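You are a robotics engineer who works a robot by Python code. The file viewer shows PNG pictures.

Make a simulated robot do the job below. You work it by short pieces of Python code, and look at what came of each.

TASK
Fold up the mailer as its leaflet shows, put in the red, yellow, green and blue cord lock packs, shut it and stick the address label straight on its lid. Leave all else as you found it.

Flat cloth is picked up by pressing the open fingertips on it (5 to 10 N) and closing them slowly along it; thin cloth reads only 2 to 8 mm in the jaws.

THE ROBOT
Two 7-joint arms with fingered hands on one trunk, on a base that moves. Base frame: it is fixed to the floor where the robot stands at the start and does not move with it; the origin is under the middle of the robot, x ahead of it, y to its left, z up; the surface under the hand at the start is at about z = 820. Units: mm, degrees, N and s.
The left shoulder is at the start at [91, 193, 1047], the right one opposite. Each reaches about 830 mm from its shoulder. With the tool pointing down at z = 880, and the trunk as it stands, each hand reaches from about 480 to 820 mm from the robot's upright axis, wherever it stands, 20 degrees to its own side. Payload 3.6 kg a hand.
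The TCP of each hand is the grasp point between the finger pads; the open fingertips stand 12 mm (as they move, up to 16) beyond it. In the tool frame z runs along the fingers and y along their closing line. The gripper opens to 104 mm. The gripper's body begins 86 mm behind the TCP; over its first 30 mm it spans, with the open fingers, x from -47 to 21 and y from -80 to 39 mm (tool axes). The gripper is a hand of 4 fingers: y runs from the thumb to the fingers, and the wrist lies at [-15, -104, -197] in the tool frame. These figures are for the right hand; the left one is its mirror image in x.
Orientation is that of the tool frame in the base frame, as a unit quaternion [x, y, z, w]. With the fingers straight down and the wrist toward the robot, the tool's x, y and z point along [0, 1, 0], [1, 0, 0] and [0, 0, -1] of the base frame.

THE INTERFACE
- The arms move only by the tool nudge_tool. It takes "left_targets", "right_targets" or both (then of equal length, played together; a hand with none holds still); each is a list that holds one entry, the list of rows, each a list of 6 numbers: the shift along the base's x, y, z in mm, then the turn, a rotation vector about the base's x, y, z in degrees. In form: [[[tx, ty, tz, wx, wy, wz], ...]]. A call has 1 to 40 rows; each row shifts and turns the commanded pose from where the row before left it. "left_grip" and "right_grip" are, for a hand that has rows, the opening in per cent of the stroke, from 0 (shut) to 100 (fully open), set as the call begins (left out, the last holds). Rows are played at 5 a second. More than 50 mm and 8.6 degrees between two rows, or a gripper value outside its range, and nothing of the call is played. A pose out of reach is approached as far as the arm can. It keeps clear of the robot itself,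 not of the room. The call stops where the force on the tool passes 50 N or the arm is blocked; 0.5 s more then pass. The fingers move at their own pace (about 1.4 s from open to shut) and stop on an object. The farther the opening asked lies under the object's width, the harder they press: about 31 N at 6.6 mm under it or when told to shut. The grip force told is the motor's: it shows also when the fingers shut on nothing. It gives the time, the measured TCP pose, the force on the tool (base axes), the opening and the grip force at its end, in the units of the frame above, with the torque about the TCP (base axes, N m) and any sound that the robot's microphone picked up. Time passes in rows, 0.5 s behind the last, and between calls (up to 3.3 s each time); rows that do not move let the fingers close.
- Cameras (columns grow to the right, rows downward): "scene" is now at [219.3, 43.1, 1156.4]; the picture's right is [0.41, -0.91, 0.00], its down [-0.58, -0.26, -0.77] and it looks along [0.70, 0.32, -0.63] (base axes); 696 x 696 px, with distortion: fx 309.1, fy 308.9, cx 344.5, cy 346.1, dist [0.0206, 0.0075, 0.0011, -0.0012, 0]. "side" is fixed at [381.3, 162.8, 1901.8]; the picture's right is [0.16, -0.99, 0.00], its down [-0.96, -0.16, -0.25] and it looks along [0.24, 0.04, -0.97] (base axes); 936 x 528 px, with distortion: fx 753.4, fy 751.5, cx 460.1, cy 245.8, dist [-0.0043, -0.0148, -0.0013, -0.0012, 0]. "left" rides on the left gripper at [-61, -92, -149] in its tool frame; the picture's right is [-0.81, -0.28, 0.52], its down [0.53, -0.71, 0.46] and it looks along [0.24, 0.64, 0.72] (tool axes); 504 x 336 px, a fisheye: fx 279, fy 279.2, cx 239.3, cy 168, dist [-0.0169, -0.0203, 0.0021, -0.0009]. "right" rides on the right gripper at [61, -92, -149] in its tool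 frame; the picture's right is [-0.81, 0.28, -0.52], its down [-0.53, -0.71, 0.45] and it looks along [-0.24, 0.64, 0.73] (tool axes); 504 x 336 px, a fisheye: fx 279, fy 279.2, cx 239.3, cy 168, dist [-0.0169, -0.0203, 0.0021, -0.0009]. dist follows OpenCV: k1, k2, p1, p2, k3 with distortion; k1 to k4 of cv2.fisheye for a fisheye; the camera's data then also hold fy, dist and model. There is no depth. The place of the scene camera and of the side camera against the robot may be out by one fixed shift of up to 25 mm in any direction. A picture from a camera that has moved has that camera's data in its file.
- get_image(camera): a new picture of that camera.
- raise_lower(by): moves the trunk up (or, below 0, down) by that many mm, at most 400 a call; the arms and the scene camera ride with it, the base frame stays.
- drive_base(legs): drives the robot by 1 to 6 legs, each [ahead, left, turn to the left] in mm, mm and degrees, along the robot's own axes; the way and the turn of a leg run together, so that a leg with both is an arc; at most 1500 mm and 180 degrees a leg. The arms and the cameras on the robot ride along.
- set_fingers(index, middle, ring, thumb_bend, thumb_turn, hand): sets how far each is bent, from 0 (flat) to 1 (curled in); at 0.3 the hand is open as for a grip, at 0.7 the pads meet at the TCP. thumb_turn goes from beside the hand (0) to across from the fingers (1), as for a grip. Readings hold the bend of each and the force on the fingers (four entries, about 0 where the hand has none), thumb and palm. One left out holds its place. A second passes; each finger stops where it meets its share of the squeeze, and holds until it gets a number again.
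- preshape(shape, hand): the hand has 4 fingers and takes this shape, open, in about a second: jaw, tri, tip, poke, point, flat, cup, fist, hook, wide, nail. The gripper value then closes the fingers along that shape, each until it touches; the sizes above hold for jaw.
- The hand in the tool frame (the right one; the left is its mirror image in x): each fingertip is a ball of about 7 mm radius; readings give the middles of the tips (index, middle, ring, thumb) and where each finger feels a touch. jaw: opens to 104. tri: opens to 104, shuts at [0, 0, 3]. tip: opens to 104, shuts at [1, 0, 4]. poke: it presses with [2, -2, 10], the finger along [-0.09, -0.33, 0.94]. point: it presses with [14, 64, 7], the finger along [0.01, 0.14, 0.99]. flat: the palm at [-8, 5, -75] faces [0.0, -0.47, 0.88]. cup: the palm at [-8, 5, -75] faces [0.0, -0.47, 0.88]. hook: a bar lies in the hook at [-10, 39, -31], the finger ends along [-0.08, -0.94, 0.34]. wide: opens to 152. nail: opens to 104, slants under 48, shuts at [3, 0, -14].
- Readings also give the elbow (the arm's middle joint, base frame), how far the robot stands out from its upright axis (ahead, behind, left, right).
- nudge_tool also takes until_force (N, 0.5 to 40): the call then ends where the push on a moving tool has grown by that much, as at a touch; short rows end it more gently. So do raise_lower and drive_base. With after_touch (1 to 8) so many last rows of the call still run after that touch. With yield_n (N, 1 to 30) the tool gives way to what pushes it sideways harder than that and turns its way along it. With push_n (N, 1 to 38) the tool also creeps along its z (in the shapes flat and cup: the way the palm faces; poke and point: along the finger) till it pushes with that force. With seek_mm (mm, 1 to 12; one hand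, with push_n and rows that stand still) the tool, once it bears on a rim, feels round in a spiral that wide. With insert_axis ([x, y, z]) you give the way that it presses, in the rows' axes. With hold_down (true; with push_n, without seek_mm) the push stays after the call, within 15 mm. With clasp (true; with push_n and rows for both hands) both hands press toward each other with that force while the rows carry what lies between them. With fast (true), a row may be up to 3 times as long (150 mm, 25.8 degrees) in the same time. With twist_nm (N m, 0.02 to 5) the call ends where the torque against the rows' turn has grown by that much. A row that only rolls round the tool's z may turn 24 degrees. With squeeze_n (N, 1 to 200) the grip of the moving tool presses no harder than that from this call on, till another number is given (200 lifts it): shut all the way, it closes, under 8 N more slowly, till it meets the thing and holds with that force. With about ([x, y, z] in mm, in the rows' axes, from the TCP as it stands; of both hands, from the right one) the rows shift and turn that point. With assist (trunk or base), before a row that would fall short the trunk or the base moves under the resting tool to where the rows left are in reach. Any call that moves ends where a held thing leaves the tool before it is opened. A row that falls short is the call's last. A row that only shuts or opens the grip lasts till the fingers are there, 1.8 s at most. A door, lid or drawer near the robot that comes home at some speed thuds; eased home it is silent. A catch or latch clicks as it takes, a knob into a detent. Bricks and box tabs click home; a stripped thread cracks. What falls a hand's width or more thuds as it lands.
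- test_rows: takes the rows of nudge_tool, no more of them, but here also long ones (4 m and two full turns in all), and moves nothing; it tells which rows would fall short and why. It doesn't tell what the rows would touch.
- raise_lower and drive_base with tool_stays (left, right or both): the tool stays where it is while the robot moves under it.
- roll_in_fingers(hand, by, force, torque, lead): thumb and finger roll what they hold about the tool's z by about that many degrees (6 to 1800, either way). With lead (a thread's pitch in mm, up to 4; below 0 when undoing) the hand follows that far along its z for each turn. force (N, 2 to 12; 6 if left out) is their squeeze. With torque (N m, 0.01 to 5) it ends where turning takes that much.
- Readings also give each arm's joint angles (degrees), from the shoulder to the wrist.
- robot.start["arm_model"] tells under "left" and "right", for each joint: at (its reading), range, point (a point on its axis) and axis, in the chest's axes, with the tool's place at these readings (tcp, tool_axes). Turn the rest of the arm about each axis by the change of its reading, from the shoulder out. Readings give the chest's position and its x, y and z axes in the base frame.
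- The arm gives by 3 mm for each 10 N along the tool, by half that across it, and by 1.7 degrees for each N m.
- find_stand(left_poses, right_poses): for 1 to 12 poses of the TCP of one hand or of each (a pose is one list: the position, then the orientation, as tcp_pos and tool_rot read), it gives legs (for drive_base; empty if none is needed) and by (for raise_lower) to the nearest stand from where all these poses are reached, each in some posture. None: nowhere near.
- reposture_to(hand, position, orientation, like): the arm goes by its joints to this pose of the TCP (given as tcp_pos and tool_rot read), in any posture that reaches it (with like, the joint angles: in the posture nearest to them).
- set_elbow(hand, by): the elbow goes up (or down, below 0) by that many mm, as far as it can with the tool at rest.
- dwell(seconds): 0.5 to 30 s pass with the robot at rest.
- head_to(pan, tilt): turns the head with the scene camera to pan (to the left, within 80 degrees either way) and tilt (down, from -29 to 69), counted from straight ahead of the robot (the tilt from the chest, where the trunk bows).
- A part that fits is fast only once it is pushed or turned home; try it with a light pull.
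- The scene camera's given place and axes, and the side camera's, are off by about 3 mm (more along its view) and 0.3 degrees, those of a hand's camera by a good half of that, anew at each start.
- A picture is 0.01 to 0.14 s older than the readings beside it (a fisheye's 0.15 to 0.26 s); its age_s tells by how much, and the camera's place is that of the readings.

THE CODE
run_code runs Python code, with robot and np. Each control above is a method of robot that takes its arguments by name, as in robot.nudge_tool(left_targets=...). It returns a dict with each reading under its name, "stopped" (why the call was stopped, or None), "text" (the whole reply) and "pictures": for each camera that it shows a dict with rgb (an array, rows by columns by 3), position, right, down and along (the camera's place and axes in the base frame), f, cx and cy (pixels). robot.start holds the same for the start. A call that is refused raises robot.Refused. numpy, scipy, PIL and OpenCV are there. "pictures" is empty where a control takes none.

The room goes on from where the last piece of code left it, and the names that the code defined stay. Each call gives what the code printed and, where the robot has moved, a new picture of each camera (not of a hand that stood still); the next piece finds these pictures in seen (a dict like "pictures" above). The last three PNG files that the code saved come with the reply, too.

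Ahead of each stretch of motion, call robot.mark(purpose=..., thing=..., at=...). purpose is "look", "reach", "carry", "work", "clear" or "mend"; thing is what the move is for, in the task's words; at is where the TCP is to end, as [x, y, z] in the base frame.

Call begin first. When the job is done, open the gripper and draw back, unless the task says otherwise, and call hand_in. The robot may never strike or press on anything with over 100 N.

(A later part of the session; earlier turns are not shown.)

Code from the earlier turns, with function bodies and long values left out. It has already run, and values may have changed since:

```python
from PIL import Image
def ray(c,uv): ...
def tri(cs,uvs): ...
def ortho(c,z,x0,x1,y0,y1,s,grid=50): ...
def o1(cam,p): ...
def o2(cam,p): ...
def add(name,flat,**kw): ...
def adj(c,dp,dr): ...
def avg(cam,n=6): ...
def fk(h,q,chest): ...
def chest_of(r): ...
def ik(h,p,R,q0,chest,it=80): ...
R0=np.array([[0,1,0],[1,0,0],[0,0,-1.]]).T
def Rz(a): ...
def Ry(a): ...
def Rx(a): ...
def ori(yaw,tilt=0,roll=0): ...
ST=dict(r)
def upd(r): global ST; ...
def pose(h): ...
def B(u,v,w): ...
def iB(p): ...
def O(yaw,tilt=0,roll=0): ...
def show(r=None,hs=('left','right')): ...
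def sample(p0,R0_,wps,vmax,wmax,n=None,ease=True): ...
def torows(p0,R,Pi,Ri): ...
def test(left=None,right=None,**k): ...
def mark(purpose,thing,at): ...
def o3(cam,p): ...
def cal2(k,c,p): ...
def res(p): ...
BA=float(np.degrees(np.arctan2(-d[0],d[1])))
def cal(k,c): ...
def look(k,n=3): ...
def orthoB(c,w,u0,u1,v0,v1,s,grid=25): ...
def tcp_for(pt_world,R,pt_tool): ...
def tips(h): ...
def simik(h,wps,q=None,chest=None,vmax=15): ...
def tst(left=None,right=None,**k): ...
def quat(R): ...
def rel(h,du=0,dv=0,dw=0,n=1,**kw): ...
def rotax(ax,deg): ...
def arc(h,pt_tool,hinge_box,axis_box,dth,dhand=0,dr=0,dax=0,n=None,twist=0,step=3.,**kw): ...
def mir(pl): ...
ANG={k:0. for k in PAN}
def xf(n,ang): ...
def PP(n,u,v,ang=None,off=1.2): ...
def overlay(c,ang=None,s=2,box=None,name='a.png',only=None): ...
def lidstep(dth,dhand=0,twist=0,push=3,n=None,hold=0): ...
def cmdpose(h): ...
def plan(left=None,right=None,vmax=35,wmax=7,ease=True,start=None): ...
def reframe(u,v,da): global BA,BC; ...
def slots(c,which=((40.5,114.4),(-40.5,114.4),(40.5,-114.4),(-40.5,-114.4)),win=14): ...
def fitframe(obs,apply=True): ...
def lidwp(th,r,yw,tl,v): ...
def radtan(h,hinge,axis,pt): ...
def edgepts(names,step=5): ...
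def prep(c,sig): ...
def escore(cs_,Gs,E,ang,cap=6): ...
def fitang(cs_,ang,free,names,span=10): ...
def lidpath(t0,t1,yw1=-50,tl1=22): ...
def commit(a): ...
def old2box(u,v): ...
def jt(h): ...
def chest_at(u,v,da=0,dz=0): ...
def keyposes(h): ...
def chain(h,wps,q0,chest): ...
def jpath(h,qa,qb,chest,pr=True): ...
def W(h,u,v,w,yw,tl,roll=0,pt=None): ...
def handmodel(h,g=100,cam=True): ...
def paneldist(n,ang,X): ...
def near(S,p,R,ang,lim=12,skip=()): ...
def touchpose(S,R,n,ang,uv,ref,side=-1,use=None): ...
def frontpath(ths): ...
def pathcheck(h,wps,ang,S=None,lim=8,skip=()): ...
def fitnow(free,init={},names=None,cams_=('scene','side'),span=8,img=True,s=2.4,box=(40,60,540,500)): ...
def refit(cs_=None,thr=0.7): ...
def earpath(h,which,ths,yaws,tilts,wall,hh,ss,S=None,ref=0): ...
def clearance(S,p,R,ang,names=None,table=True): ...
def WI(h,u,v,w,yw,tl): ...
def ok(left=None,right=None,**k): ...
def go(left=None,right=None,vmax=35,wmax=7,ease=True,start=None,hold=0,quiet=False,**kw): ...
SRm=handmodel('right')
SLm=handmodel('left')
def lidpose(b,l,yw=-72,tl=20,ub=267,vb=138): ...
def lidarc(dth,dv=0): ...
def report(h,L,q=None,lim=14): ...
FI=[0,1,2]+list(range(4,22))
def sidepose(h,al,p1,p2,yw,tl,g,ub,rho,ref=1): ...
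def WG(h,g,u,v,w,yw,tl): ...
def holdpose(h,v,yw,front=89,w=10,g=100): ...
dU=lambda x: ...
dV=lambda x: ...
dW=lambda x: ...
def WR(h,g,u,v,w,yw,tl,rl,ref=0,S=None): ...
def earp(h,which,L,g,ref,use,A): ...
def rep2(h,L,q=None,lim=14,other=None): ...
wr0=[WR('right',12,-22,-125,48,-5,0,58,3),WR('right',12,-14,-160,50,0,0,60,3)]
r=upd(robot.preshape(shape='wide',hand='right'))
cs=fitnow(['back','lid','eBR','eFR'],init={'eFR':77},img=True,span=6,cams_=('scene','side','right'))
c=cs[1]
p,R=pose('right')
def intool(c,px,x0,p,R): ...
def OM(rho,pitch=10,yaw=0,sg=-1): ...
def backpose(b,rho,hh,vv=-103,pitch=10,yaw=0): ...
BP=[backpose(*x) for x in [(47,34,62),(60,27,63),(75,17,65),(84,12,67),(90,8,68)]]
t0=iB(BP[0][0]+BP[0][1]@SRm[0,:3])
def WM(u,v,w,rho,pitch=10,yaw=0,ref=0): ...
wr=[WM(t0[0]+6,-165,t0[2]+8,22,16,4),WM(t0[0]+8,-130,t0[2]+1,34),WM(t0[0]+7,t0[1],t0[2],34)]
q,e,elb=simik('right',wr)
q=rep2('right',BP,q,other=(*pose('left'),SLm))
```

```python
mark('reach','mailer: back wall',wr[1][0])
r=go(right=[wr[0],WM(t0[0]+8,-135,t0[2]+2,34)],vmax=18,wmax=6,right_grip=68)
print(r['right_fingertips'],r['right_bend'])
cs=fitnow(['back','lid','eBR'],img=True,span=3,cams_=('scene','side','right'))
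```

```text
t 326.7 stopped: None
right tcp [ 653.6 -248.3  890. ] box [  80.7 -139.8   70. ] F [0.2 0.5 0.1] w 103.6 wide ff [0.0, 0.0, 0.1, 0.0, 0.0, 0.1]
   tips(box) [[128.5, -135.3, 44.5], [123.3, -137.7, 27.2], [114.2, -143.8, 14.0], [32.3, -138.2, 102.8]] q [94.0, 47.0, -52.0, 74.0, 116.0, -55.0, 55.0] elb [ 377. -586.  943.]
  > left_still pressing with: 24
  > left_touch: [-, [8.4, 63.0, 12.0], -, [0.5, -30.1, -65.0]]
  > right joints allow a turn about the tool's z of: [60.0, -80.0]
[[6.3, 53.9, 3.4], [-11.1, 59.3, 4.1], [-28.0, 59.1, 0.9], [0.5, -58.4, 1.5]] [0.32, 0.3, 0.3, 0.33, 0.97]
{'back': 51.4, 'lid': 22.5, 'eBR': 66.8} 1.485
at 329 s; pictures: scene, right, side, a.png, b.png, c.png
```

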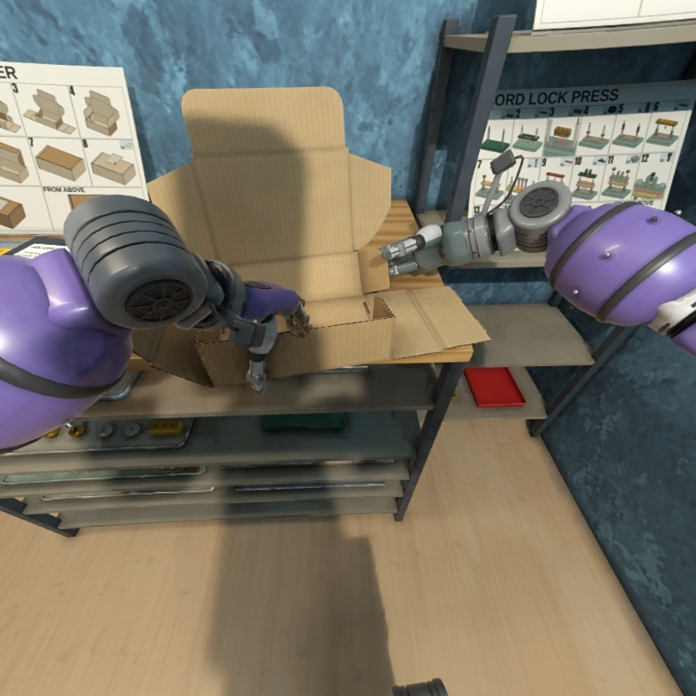

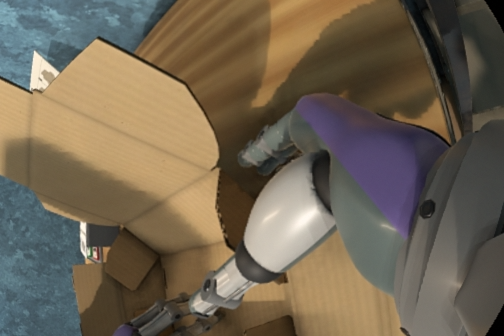

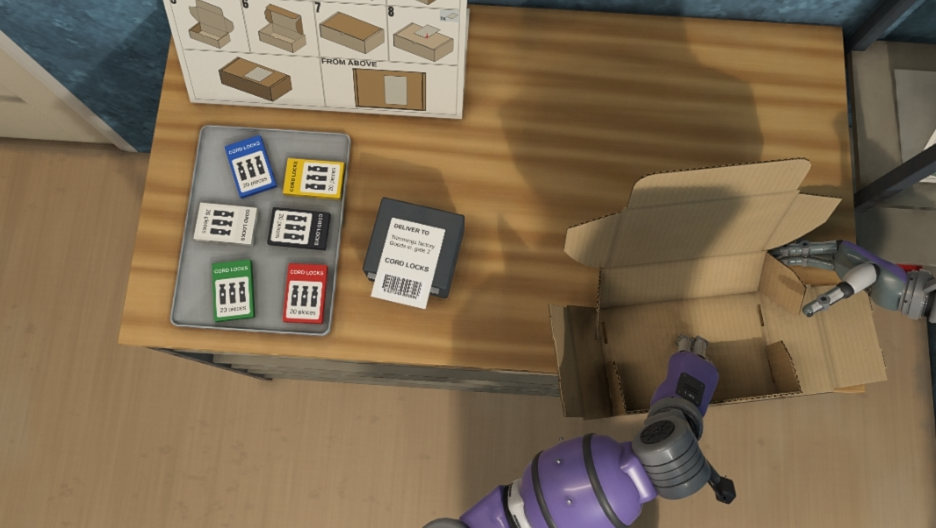

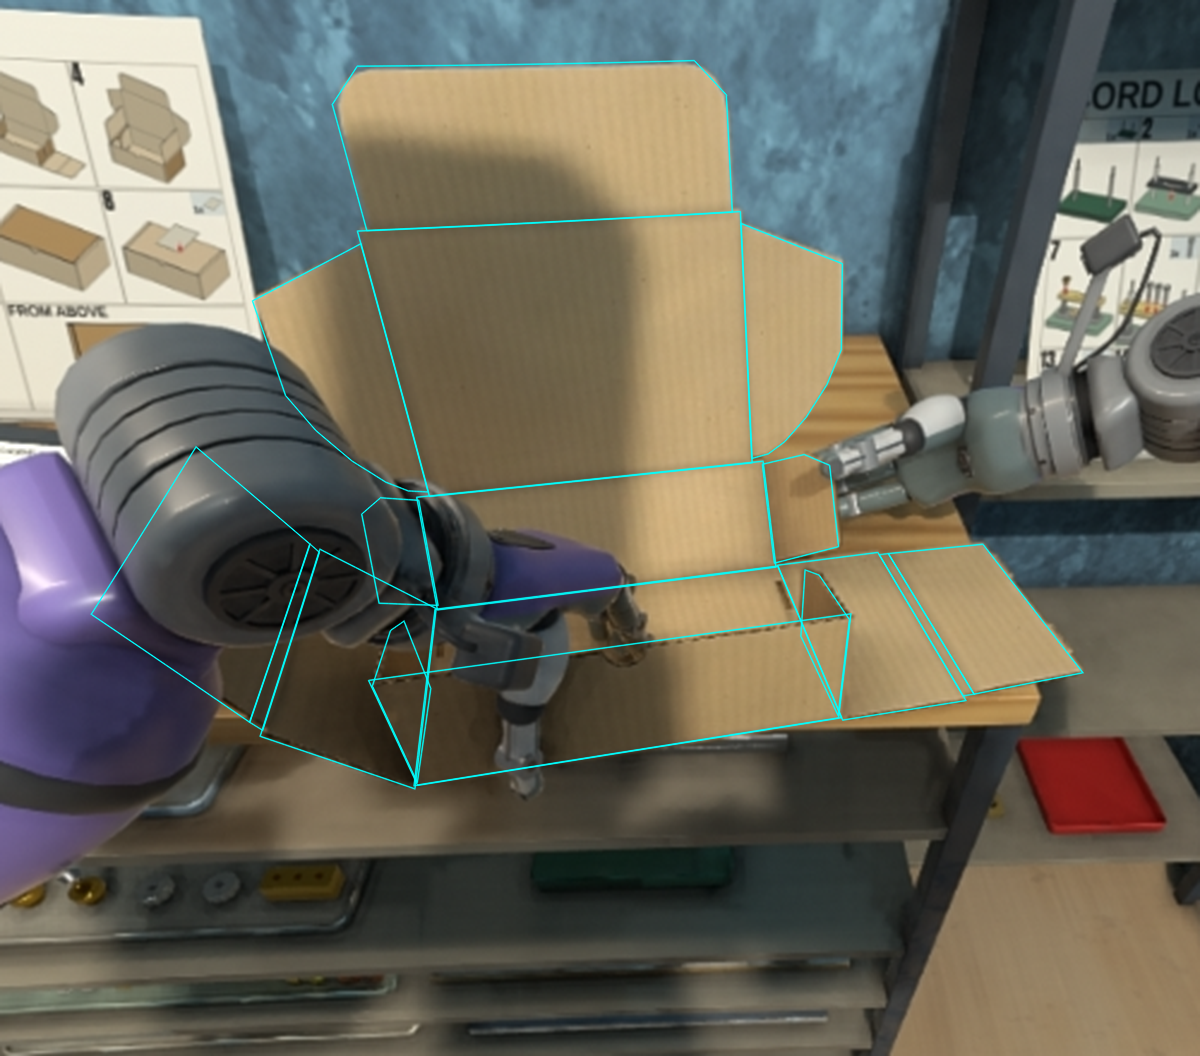

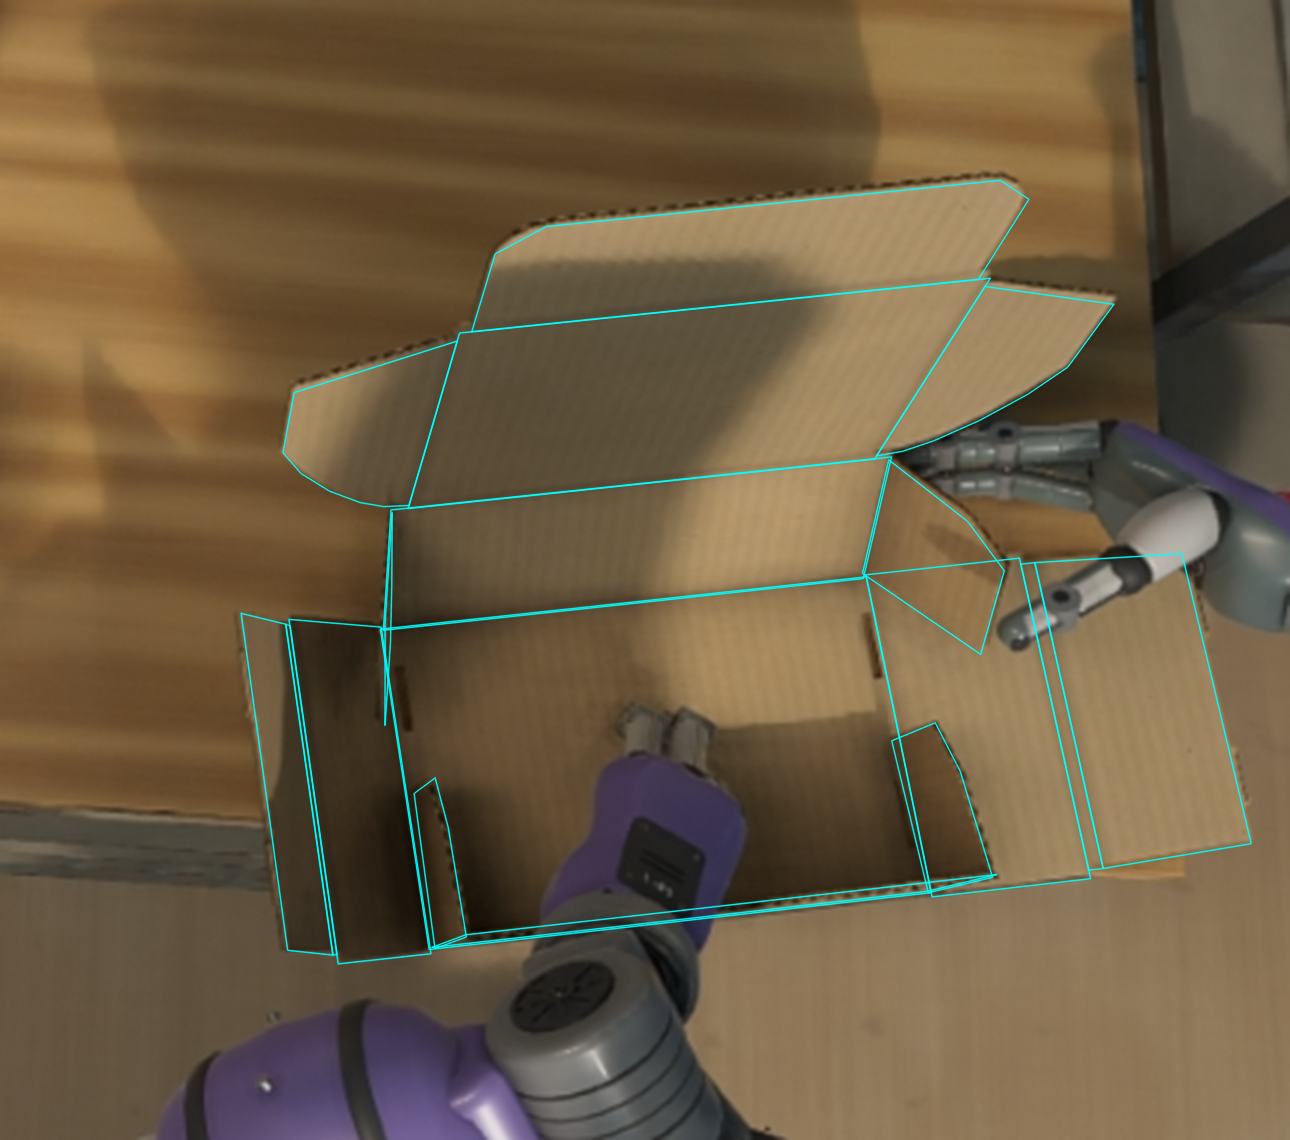

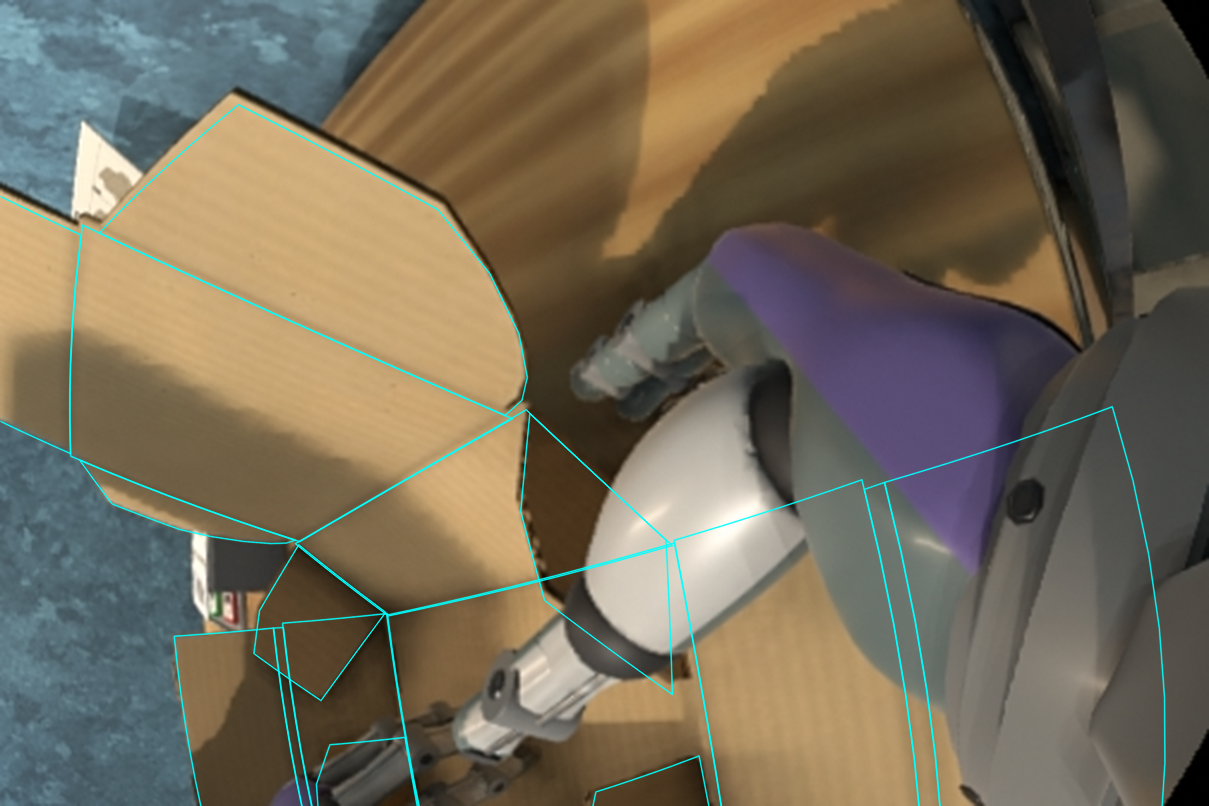

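```python
SW=SRm.copy(); SW[0,1]=54.5; SW[4,1]-=2.5; SW[5,1]-=2; SW[3,1]=-58.5
def backpose(b,rho,hh,vv=-102,pitch=10,yaw=0):
    a={**ANG,'back':b}; R=OM(rho,pitch,yaw); p,d=touchpose(SW,R,'back',a,(76+hh,vv),0,use=FI); return p,R,a,d,SW
BP=[backpose(*x) for x in [(52,32,63),(62,26,63),(75,17,65),(83,13,67),(88,10,69)]]
rep2('right',BP)
p,R=pose('right')
mark('reach','mailer: back wall',p+dV(33))
go(right=[(p+dU(3)+dW(-1)+dV(8),R),(p+dU(3)+dW(-1)+dV(33),R)],vmax=8,until_force=4)
if not ST['stopped']:
    mark('work','mailer: stand the back wall up',BP[-1][0])
    r=go(right=[x[:2] for x in BP],vmax=8,wmax=2.5,hold=1)
    print(r['right_fingertips'])
    cs=fitnow(['back','lid','eBR','eBL','oL'],init={'back':88,'lid':26},img=True,span=8,cams_=('scene','side','right'))
```

```text
[121, -102, 46] [108, -111, 15] [22, -104, 101] 8.0 [87, 44, -44, 81, 106, -53, 62] 0.0 [ 371. -581.  918.]  {'back': (0, 0), 'lid': (7, 0), 'eBR': (6, 4), 'dR': (10, 4), 'table': (7, 17)}
[113, -102, 53] [103, -111, 21] [8, -104, 97] 8.0 [82, 44, -38, 86, 103, -51, 59] 0.0 [ 357. -588.  902.]  {'back': (0, 0), 'lid': (7, 0), 'eBR': (6, 4), 'dR': (10, 4)}
[101, -102, 62] [96, -111, 28] [-9, -104, 89] 8.0 [73, 43, -30, 92, 99, -48, 52] 0.0 [ 336. -593.  878.]  {'back': (0, 0), 'lid': (6, 0), 'eBR': (6, 4), 'dR': (9, 4)}
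[92, -102, 67] [90, -111, 33] [-19, -104, 86] 8.0 [69, 42, -25, 95, 98, -47, 49] 0.0 [ 324. -592.  864.]  {'back': (0, 0), 'lid': (4, 0), 'eFR': (13, 22), 'eBR': (5, 16), 'dR': (8, 4)}
[86, -102, 70] [86, -111, 36] [-26, -104, 83] 8.0 [66, 42, -23, 96, 97, -46, 46] 0.0 [ 316. -593.  856.]  {'back': (0, 0), 'lid': (2, 0), 'eFR': (9, 22), 'eBR': (4, 16), 'dR': (7, 4)}
t 331.3 stopped: None
right tcp [ 648.  -215.2  888.9] box [  84.  -106.4   68.9] F [ 1.1 -0.7  0.4] w 103.6 wide ff [0.0, 0.0, 0.0, 0.0, 0.1, 0.0]
   tips(box) [[131.9, -101.8, 43.5], [126.7, -104.2, 26.1], [117.6, -110.3, 12.9], [35.7, -104.9, 101.7]] q [94.0, 44.0, -53.0, 76.0, 112.0, -52.0, 59.0] elb [ 386. -576.  939.]
  > left_still pressing with: 24
  > left_touch: [-, [8.1, 61.9, 11.2], -, [-0.9, -30.1, -65.3]]
  > right joints allow a turn about the tool's z of: [70.0, -90.0]
t 334.9 stopped: None
right tcp [ 599.1 -228.4  893.4] box [  33.4 -106.1   73.4] F [2.5 0.8 0.7] w 102.1 wide ff [2.9, 0.1, 0.1, 0.0, 0.0, 0.0]
   tips(box) [[85.1, -102.1, 69.6], [89.7, -104.2, 51.5], [86.7, -110.4, 35.7], [-24.1, -104.4, 83.9]] q [77.0, 53.0, -45.0, 96.0, 114.0, -32.0, 40.0] elb [ 334. -627.  914.]
  > left_still pressing with: 24
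  > left_touch: [-, [8.3, 62.0, 11.2], -, [-0.6, -30.2, -64.9]]
  > right_touch: [[6.0, 43.9, -13.4], -, -, -]
  > right joints allow a turn about the tool's z of: [130.0, -100.0]
[[6.0, 51.6, 3.2], [-11.1, 59.3, 4.1], [-28.0, 59.1, 0.9], [0.5, -58.4, 1.5]]
{'back': 90.0, 'lid': 25.5, 'eBR': 62.4, 'eBL': 89.1, 'oL': 45.9} 1.352
at 337 s; pictures: scene, right, side, a.png, b.png, c.png
```

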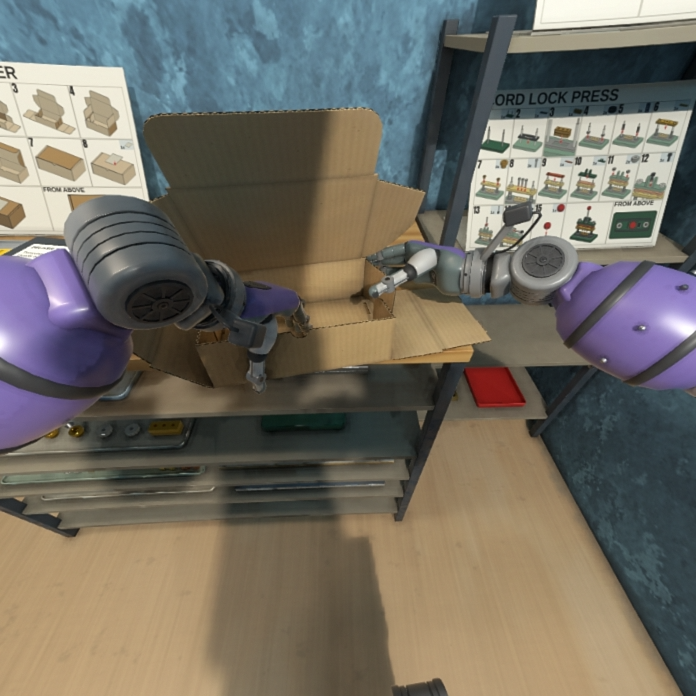

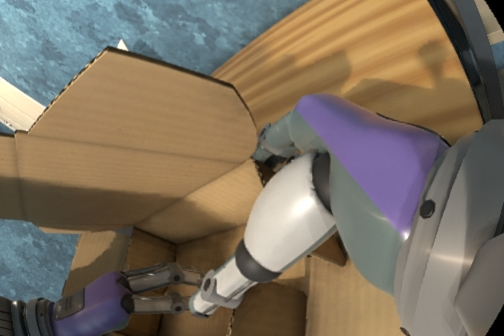

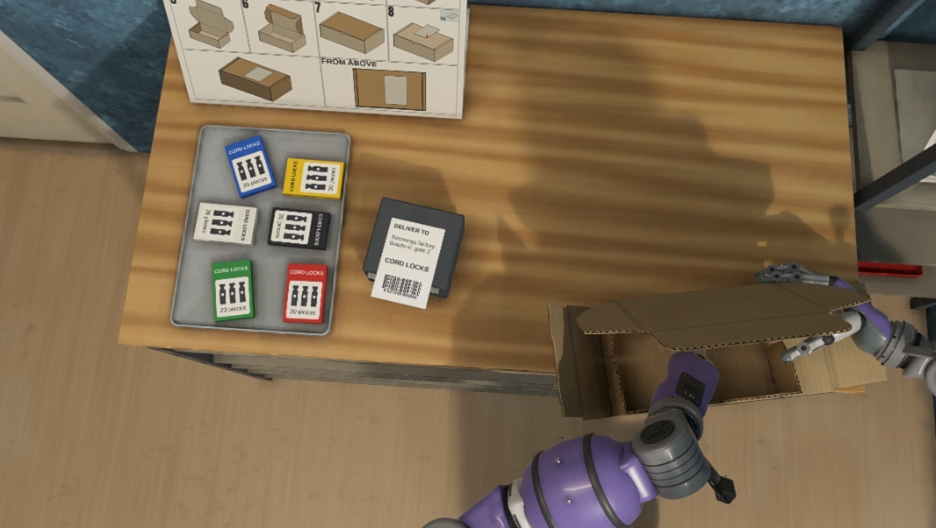

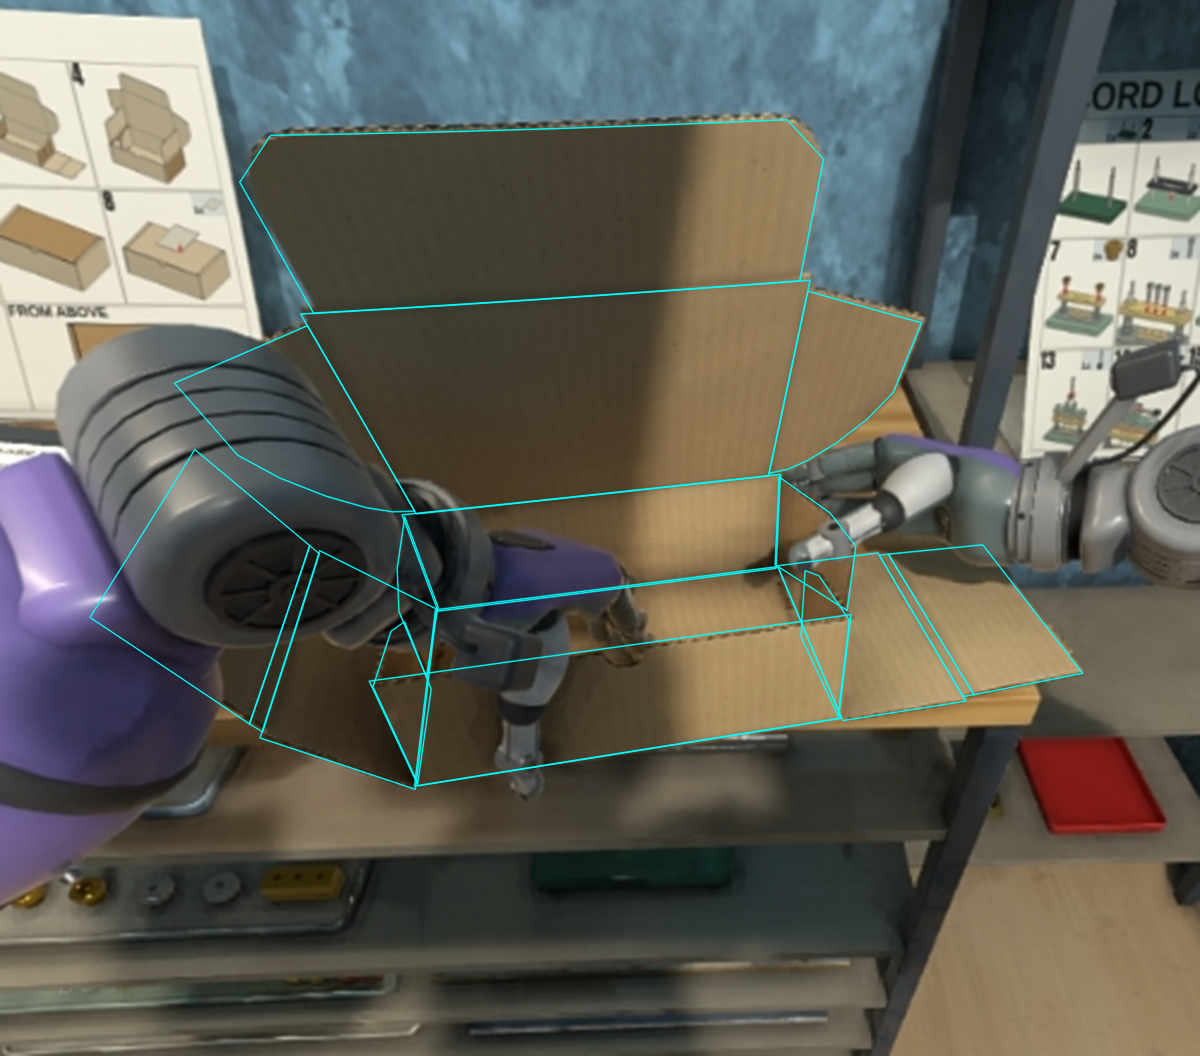

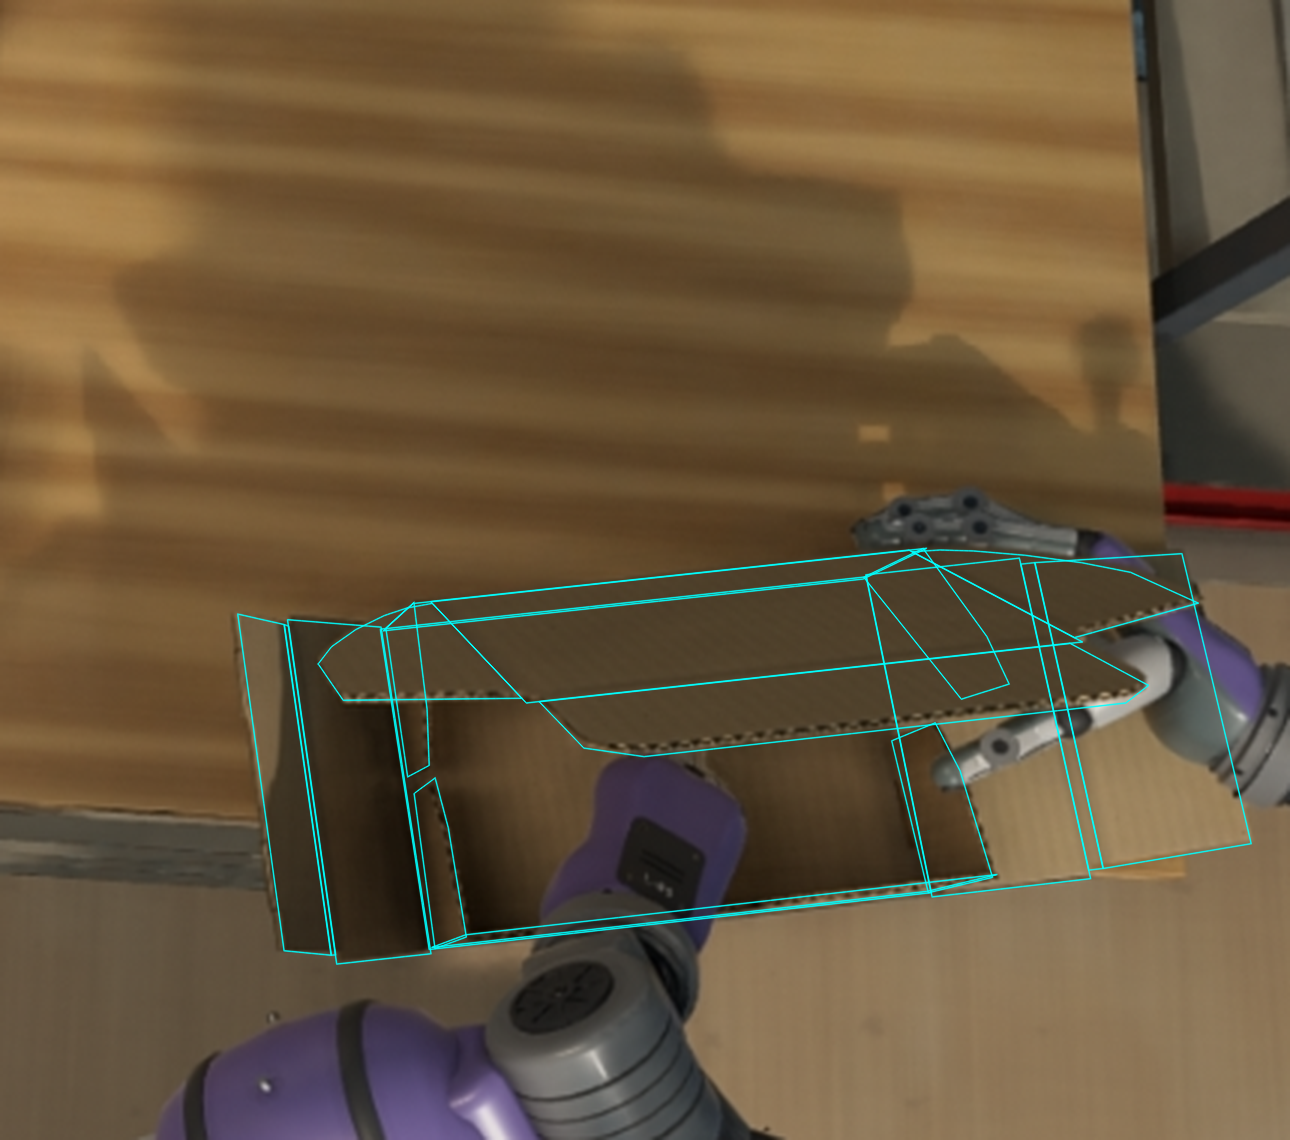

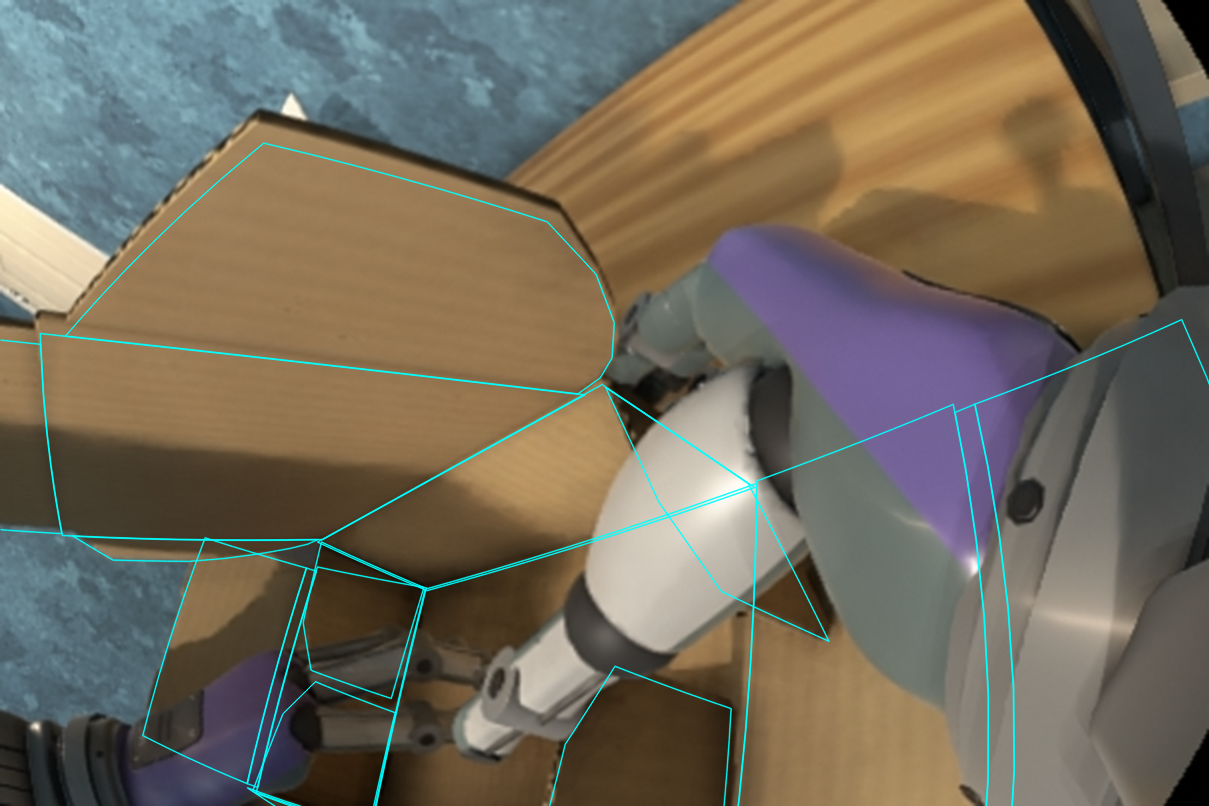

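```python
p,R=pose('right'); ti=p+R@np.array(ST['right_fingertips'][0])
R2=OM(6,10); tgt=(ti+dW(-9)-R2@np.array(ST['right_fingertips'][0]),R2)
mark('work','mailer: hold the front wall by its ear',tgt[0])
r=go(right=[tgt],vmax=1.6,wmax=0.5,ease=False,until_force=7,start={'right':(p-dU(0.4),R)})
r=upd(robot.dwell(seconds=0.5)); show(r,['right'])
print(r['right_fingertips'])
cs=fitnow(['back','lid','eFR','front'],img=True,span=3,cams_=('scene','side','right'))
```

```text
t 340.1 stopped: stopped in row 9 (right hand): the force on the tool changed by as much as was asked; the commanded pose now lies on the row's line, as far along as the tool got
right tcp [ 600.6 -226.8  887.2] box [  35.2 -105.    67.2] F [ 4.5 -0.1  3.4] w 98.2 wide ff [3.9, 0.0, 0.0, 0.1, 2.8, 0.0]
   tips(box) [[84.2, -100.5, 66.2], [92.9, -103.2, 49.2], [91.0, -109.1, 33.2], [-22.8, -102.4, 74.1]] q [74.0, 51.0, -41.0, 95.0, 116.0, -31.0, 33.0] elb [ 327. -622.  897.]
  > left_still pressing with: 24
  > left_touch: [-, [8.0, 61.9, 10.6], -, [-0.6, -29.8, -64.9]]
  > right_touch: [[4.9, 41.2, -13.5], -, -, [-6.2, -57.9, -7.0]]
  > right joints allow a turn about the tool's z of: [130.0, -100.0]
  > stopped in row 9 (right hand): the force on the tool changed by as much as was asked; the commanded pose now lies on the row's line, as far along as the tool got
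t 340.7 stopped: None
right tcp [ 600.5 -227.   887.1] box [  35.1 -105.2   67.1] F [ 7.  -1.6  3.3] w 101.1 wide ff [4.8, 0.0, 0.0, 0.1, 3.9, 0.0]
   tips(box) [[84.1, -100.5, 65.8], [92.7, -103.3, 48.9], [90.7, -109.4, 32.9], [-21.3, -102.3, 74.6]] q [74.0, 51.0, -42.0, 95.0, 115.0, -32.0, 34.0] elb [ 327. -621.  902.]
  > left_mean force: [-2.61, 0.5, 24.43]
  > left_still pressing with: 24
  > left_touch: [-, [7.3, 61.5, 11.2], -, [-0.7, -29.8, -64.6]]
  > right_mean force: [5.85, 1.35, 2.54]
  > right_touch: [[5.8, 42.8, -12.7], -, -, [-6.1, -57.7, -6.7]]
[[5.0, 48.8, 4.0], [-11.1, 59.3, 4.1], [-28.0, 59.1, 0.9], [1.5, -56.9, 2.4]]
{'back': 89.7, 'lid': 24.6, 'eFR': 91.5, 'front': 91.9} 1.353
at 343 s; pictures: scene, right, side, a.png, b.png, c.png
```

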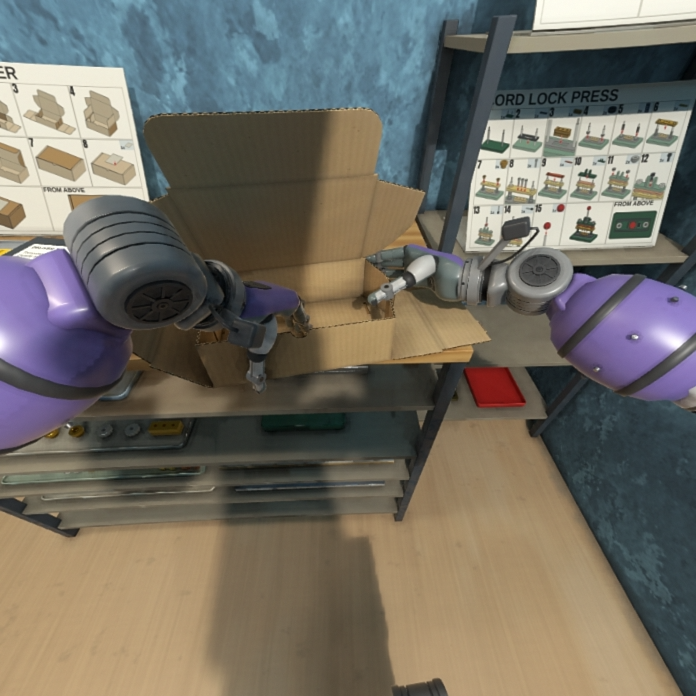

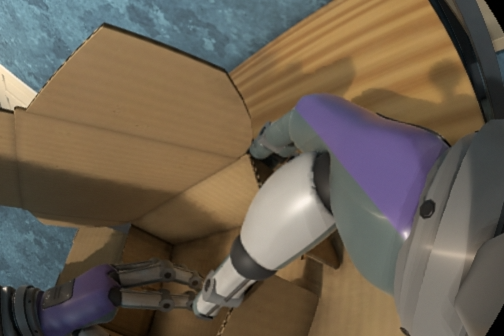

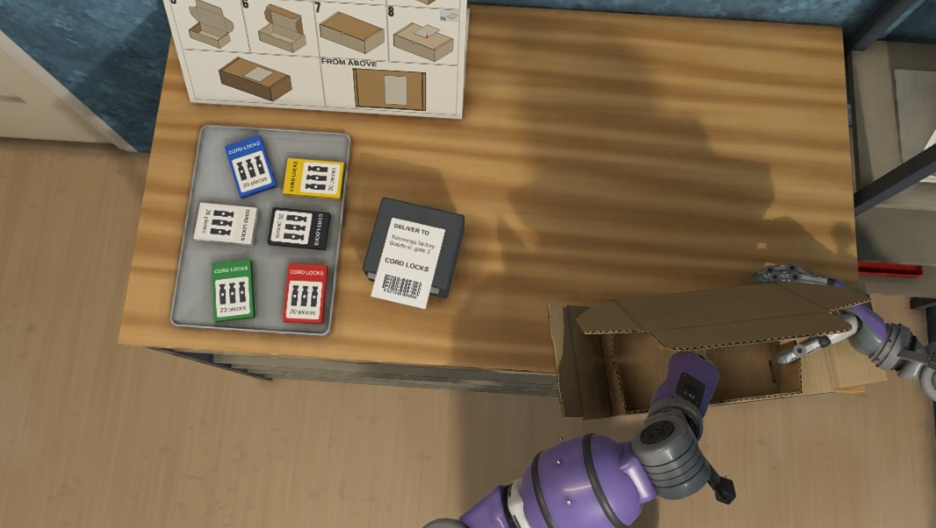

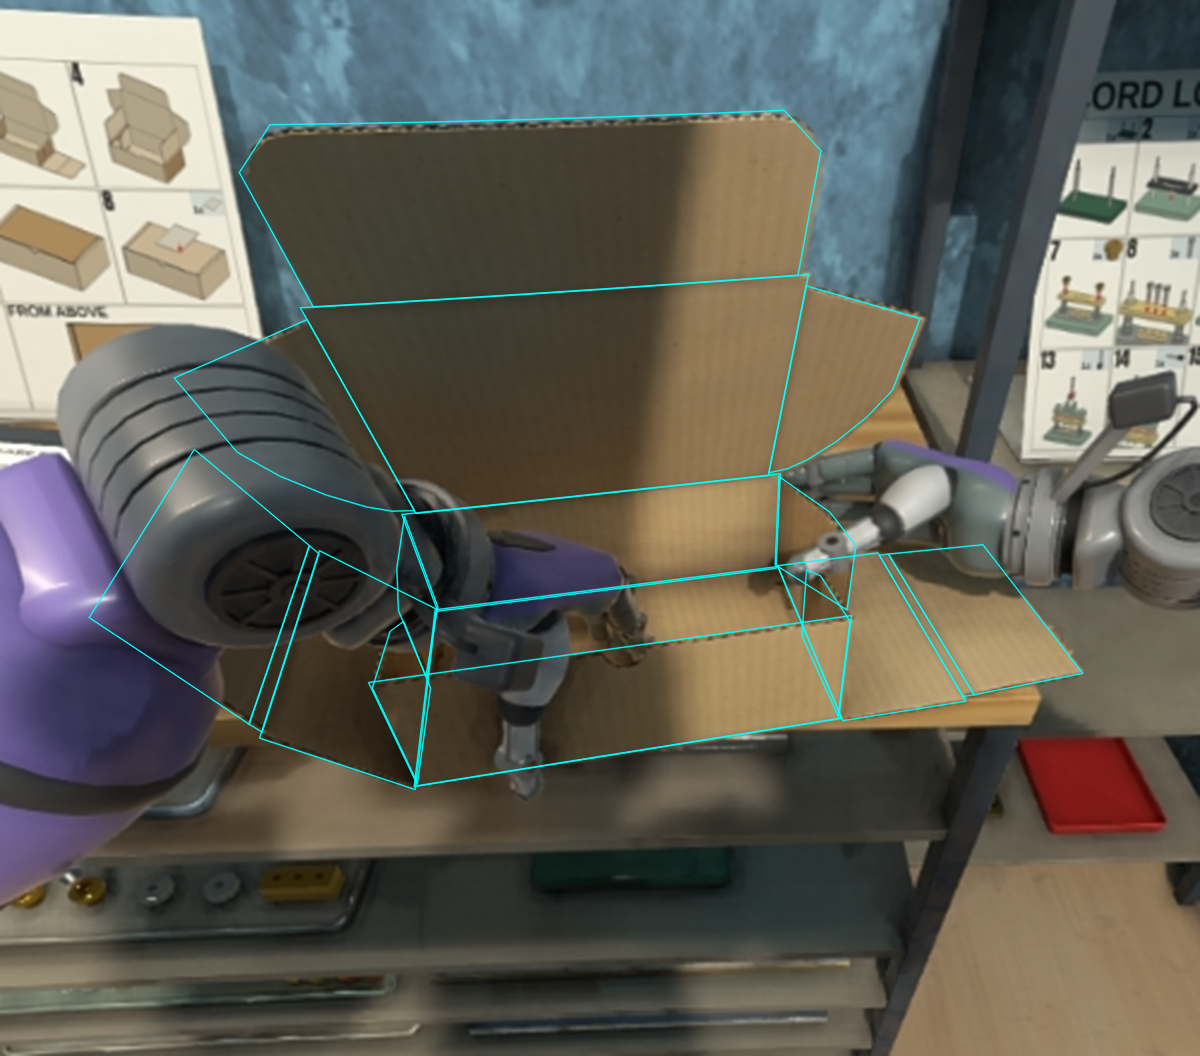

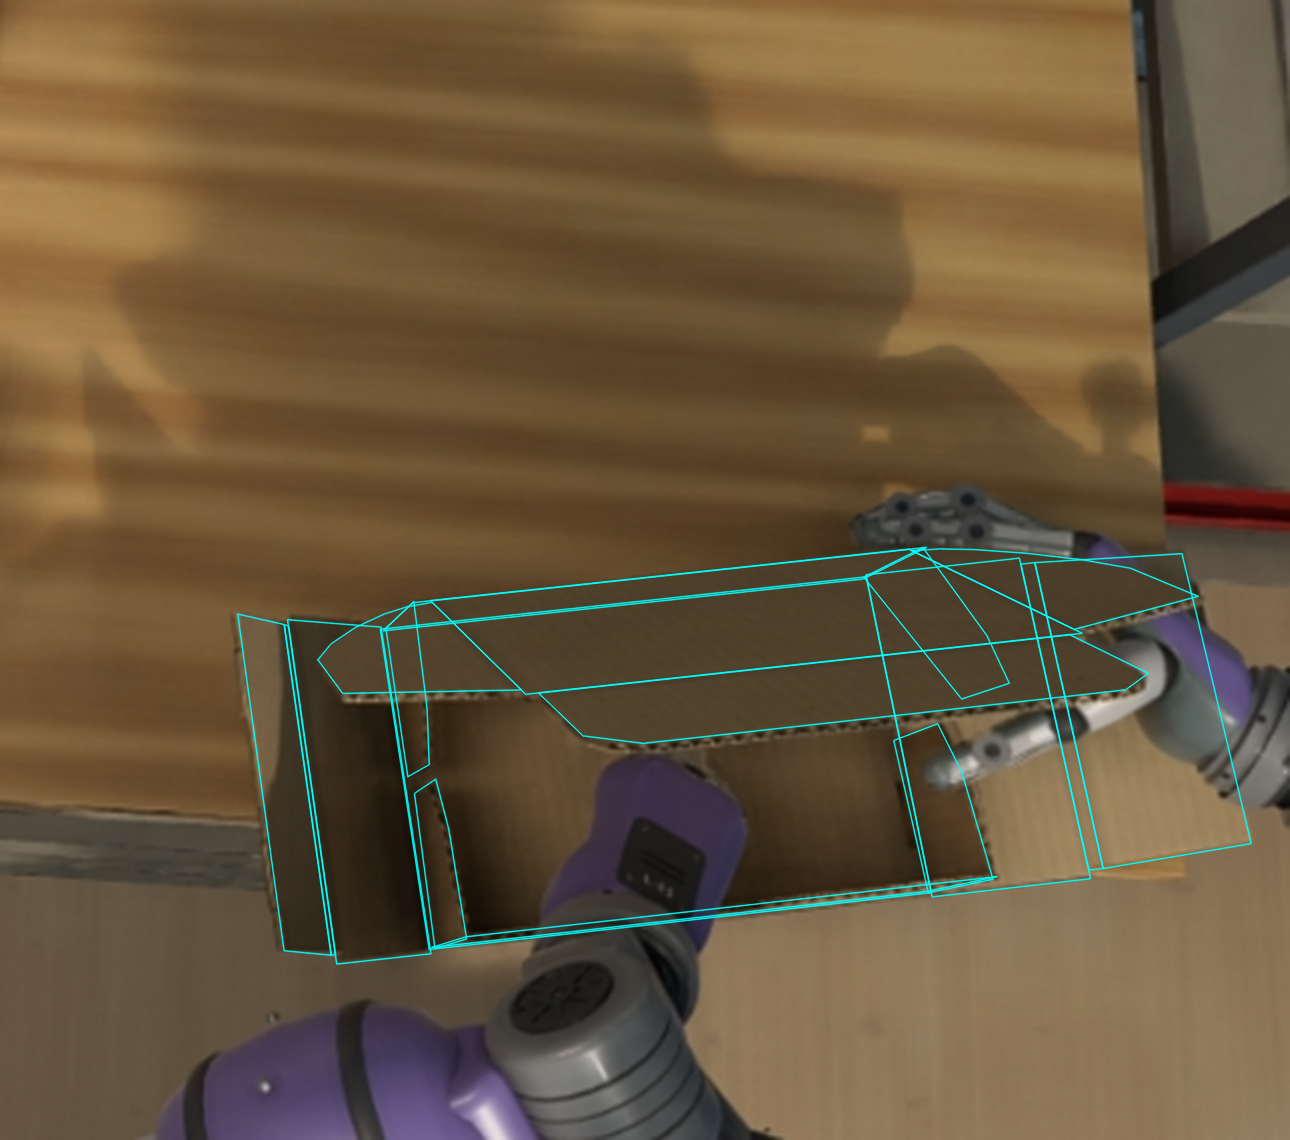

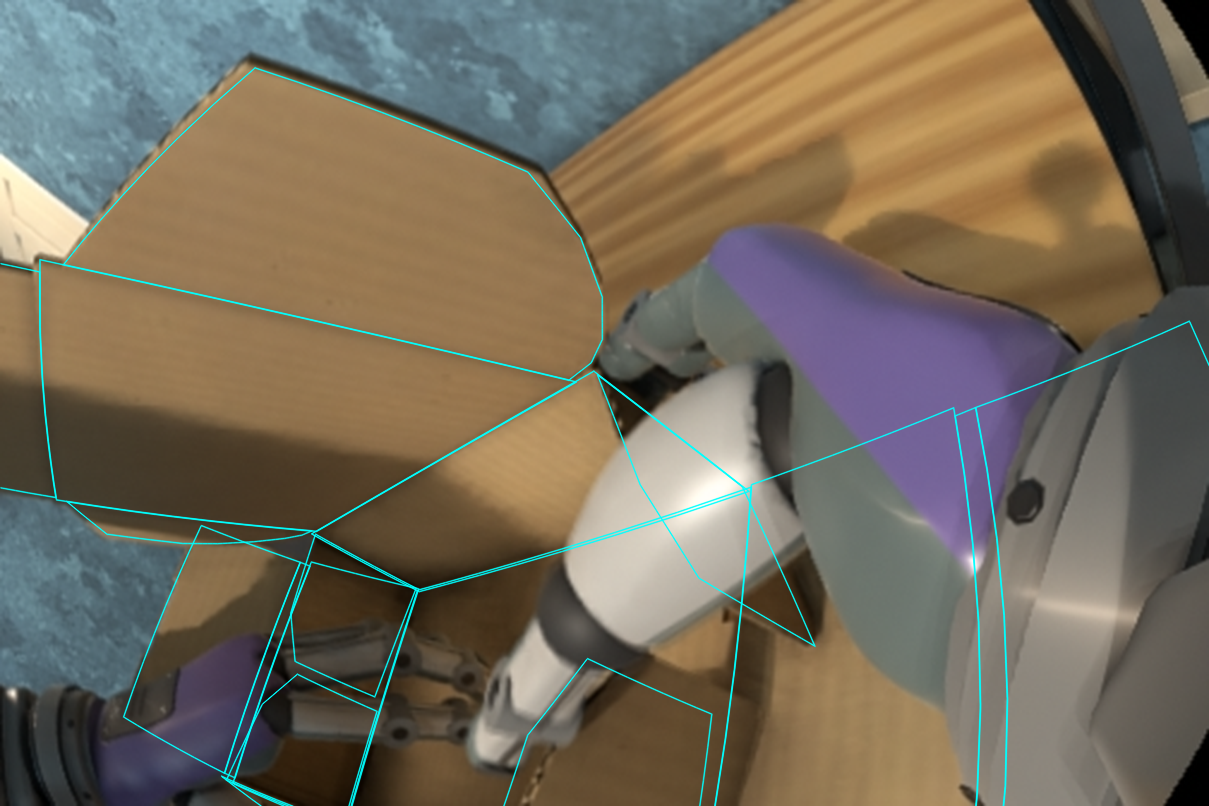

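```python
p,R=cmdpose('right'); ti=p+R@np.array(ST['right_fingertips'][0]); R2=OM(11,10)
p1=ti+dW(1)-R2@np.array(ST['right_fingertips'][0])+dU(1.5)
mark('mend','mailer: seat the thumb on the front ear',p1+dU(-11)+dV(5))
go(right=[(p1,R2)],vmax=6,wmax=3,quiet=True)
r=go(right=[(p1+dU(-10)+dV(6),OM(10,10))],vmax=6,right_grip=82)
print(r['right_fingertips'])
mark('work','mailer: hold the front wall by its ear',pose('right')[0]-dW(10))
p,R=cmdpose('right'); ti=p+R@np.array(ST['right_fingertips'][0]); R2=OM(5,10)
r=go(right=[(ti+dW(-5)-R2@np.array(ST['right_fingertips'][0]),R2)],vmax=1.6,wmax=0.5,ease=False,until_force=9)
r=upd(robot.dwell(seconds=0.5)); show(r,['right']); print(r['right_fingertips'])
cs=fitnow(['back','lid','eFR','front'],img=True,span=3,cams_=('scene','side','right'))
```

```text
t 345.9 stopped: None
right tcp [ 588.7 -222.8  892.7] box [ 24.8 -98.   72.7] F [ 1.6 -0.2 -0.7] w 126.8 wide ff [0.5, 0.0, 0.4, 0.0, 0.0, 0.0]
   tips(box) [[97.2, -101.6, 67.1], [91.9, -102.0, 49.9], [88.1, -109.1, 33.3], [-43.8, -101.8, 86.2]] q [77.0, 53.0, -45.0, 98.0, 112.0, -31.0, 42.0] elb [ 330. -628.  914.]
  > left_still pressing with: 24
  > left_touch: [-, [7.9, 61.7, 10.8], -, [-0.6, -29.6, -65.1]]
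  > right_touch: [[6.7, 61.3, -20.6], -, [-28.4, 64.1, -9.6], -]
  > right joints allow a turn about the tool's z of: [130.0, -110.0]
[[6.6, 72.2, -4.9], [-11.0, 70.1, -2.2], [-29.0, 69.3, -6.2], [0.4, -69.9, -3.9]]
t 349.3 stopped: stopped in row 11 (right hand): the force on the tool changed by as much as was asked; the commanded pose now lies on the row's line, as far along as the tool got
right tcp [ 589.  -223.6  885.2] box [ 24.9 -98.8  65.2] F [0.2 0.3 6.1] w 125.2 wide ff [0.4, 0.0, 0.0, 0.0, 6.5, 0.0]
   tips(box) [[94.0, -100.9, 63.9], [92.8, -102.6, 47.5], [90.8, -110.3, 30.5], [-44.1, -102.9, 76.1]] q [73.0, 52.0, -42.0, 98.0, 114.0, -30.0, 36.0] elb [ 323. -625.  897.]
  > left_still pressing with: 24
  > left_touch: [-, [8.8, 62.3, 10.7], -, [-1.2, -30.0, -64.7]]
  > right_touch: [[7.4, 58.1, -20.2], -, -, [-7.1, -66.7, -26.2]]
  > right joints allow a turn about the tool's z of: [140.0, -100.0]
  > stopped in row 11 (right hand): the force on the tool changed by as much as was asked; the commanded pose now lies on the row's line, as far along as the tool got
t 350.0 stopped: None
right tcp [ 589.  -223.6  885.5] box [ 24.9 -98.8  65.5] F [1.4 0.1 6.5] w 125.0 wide ff [0.6, 0.0, 0.0, 0.1, 6.7, 0.1]
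   tips(box) [[94.0, -100.9, 64.2], [92.8, -102.6, 47.8], [90.8, -110.3, 30.8], [-44.8, -102.1, 74.3]] q [73.0, 52.0, -42.0, 98.0, 114.0, -30.0, 36.0] elb [ 323. -627.  900.]
  > left_mean force: [-2.35, 0.3, 23.64]
  > left_still pressing with: 24
  > left_touch: [-, [8.6, 62.1, 11.3], -, [-1.2, -30.3, -65.2]]
  > right_mean force: [0.78, 0.13, 6.27]
  > right_touch: [[6.3, 58.2, -19.8], -, -, [-7.0, -66.0, -27.3]]
[[5.7, 68.8, -3.0], [-10.8, 69.4, -1.7], [-29.0, 69.3, -6.2], [0.6, -70.2, -3.5]]
{'back': 84.8, 'lid': 25.2, 'eFR': 97.8, 'front': 92.3} 1.4
at 352 s; pictures: scene, right, side, a.png, b.png, c.png
```

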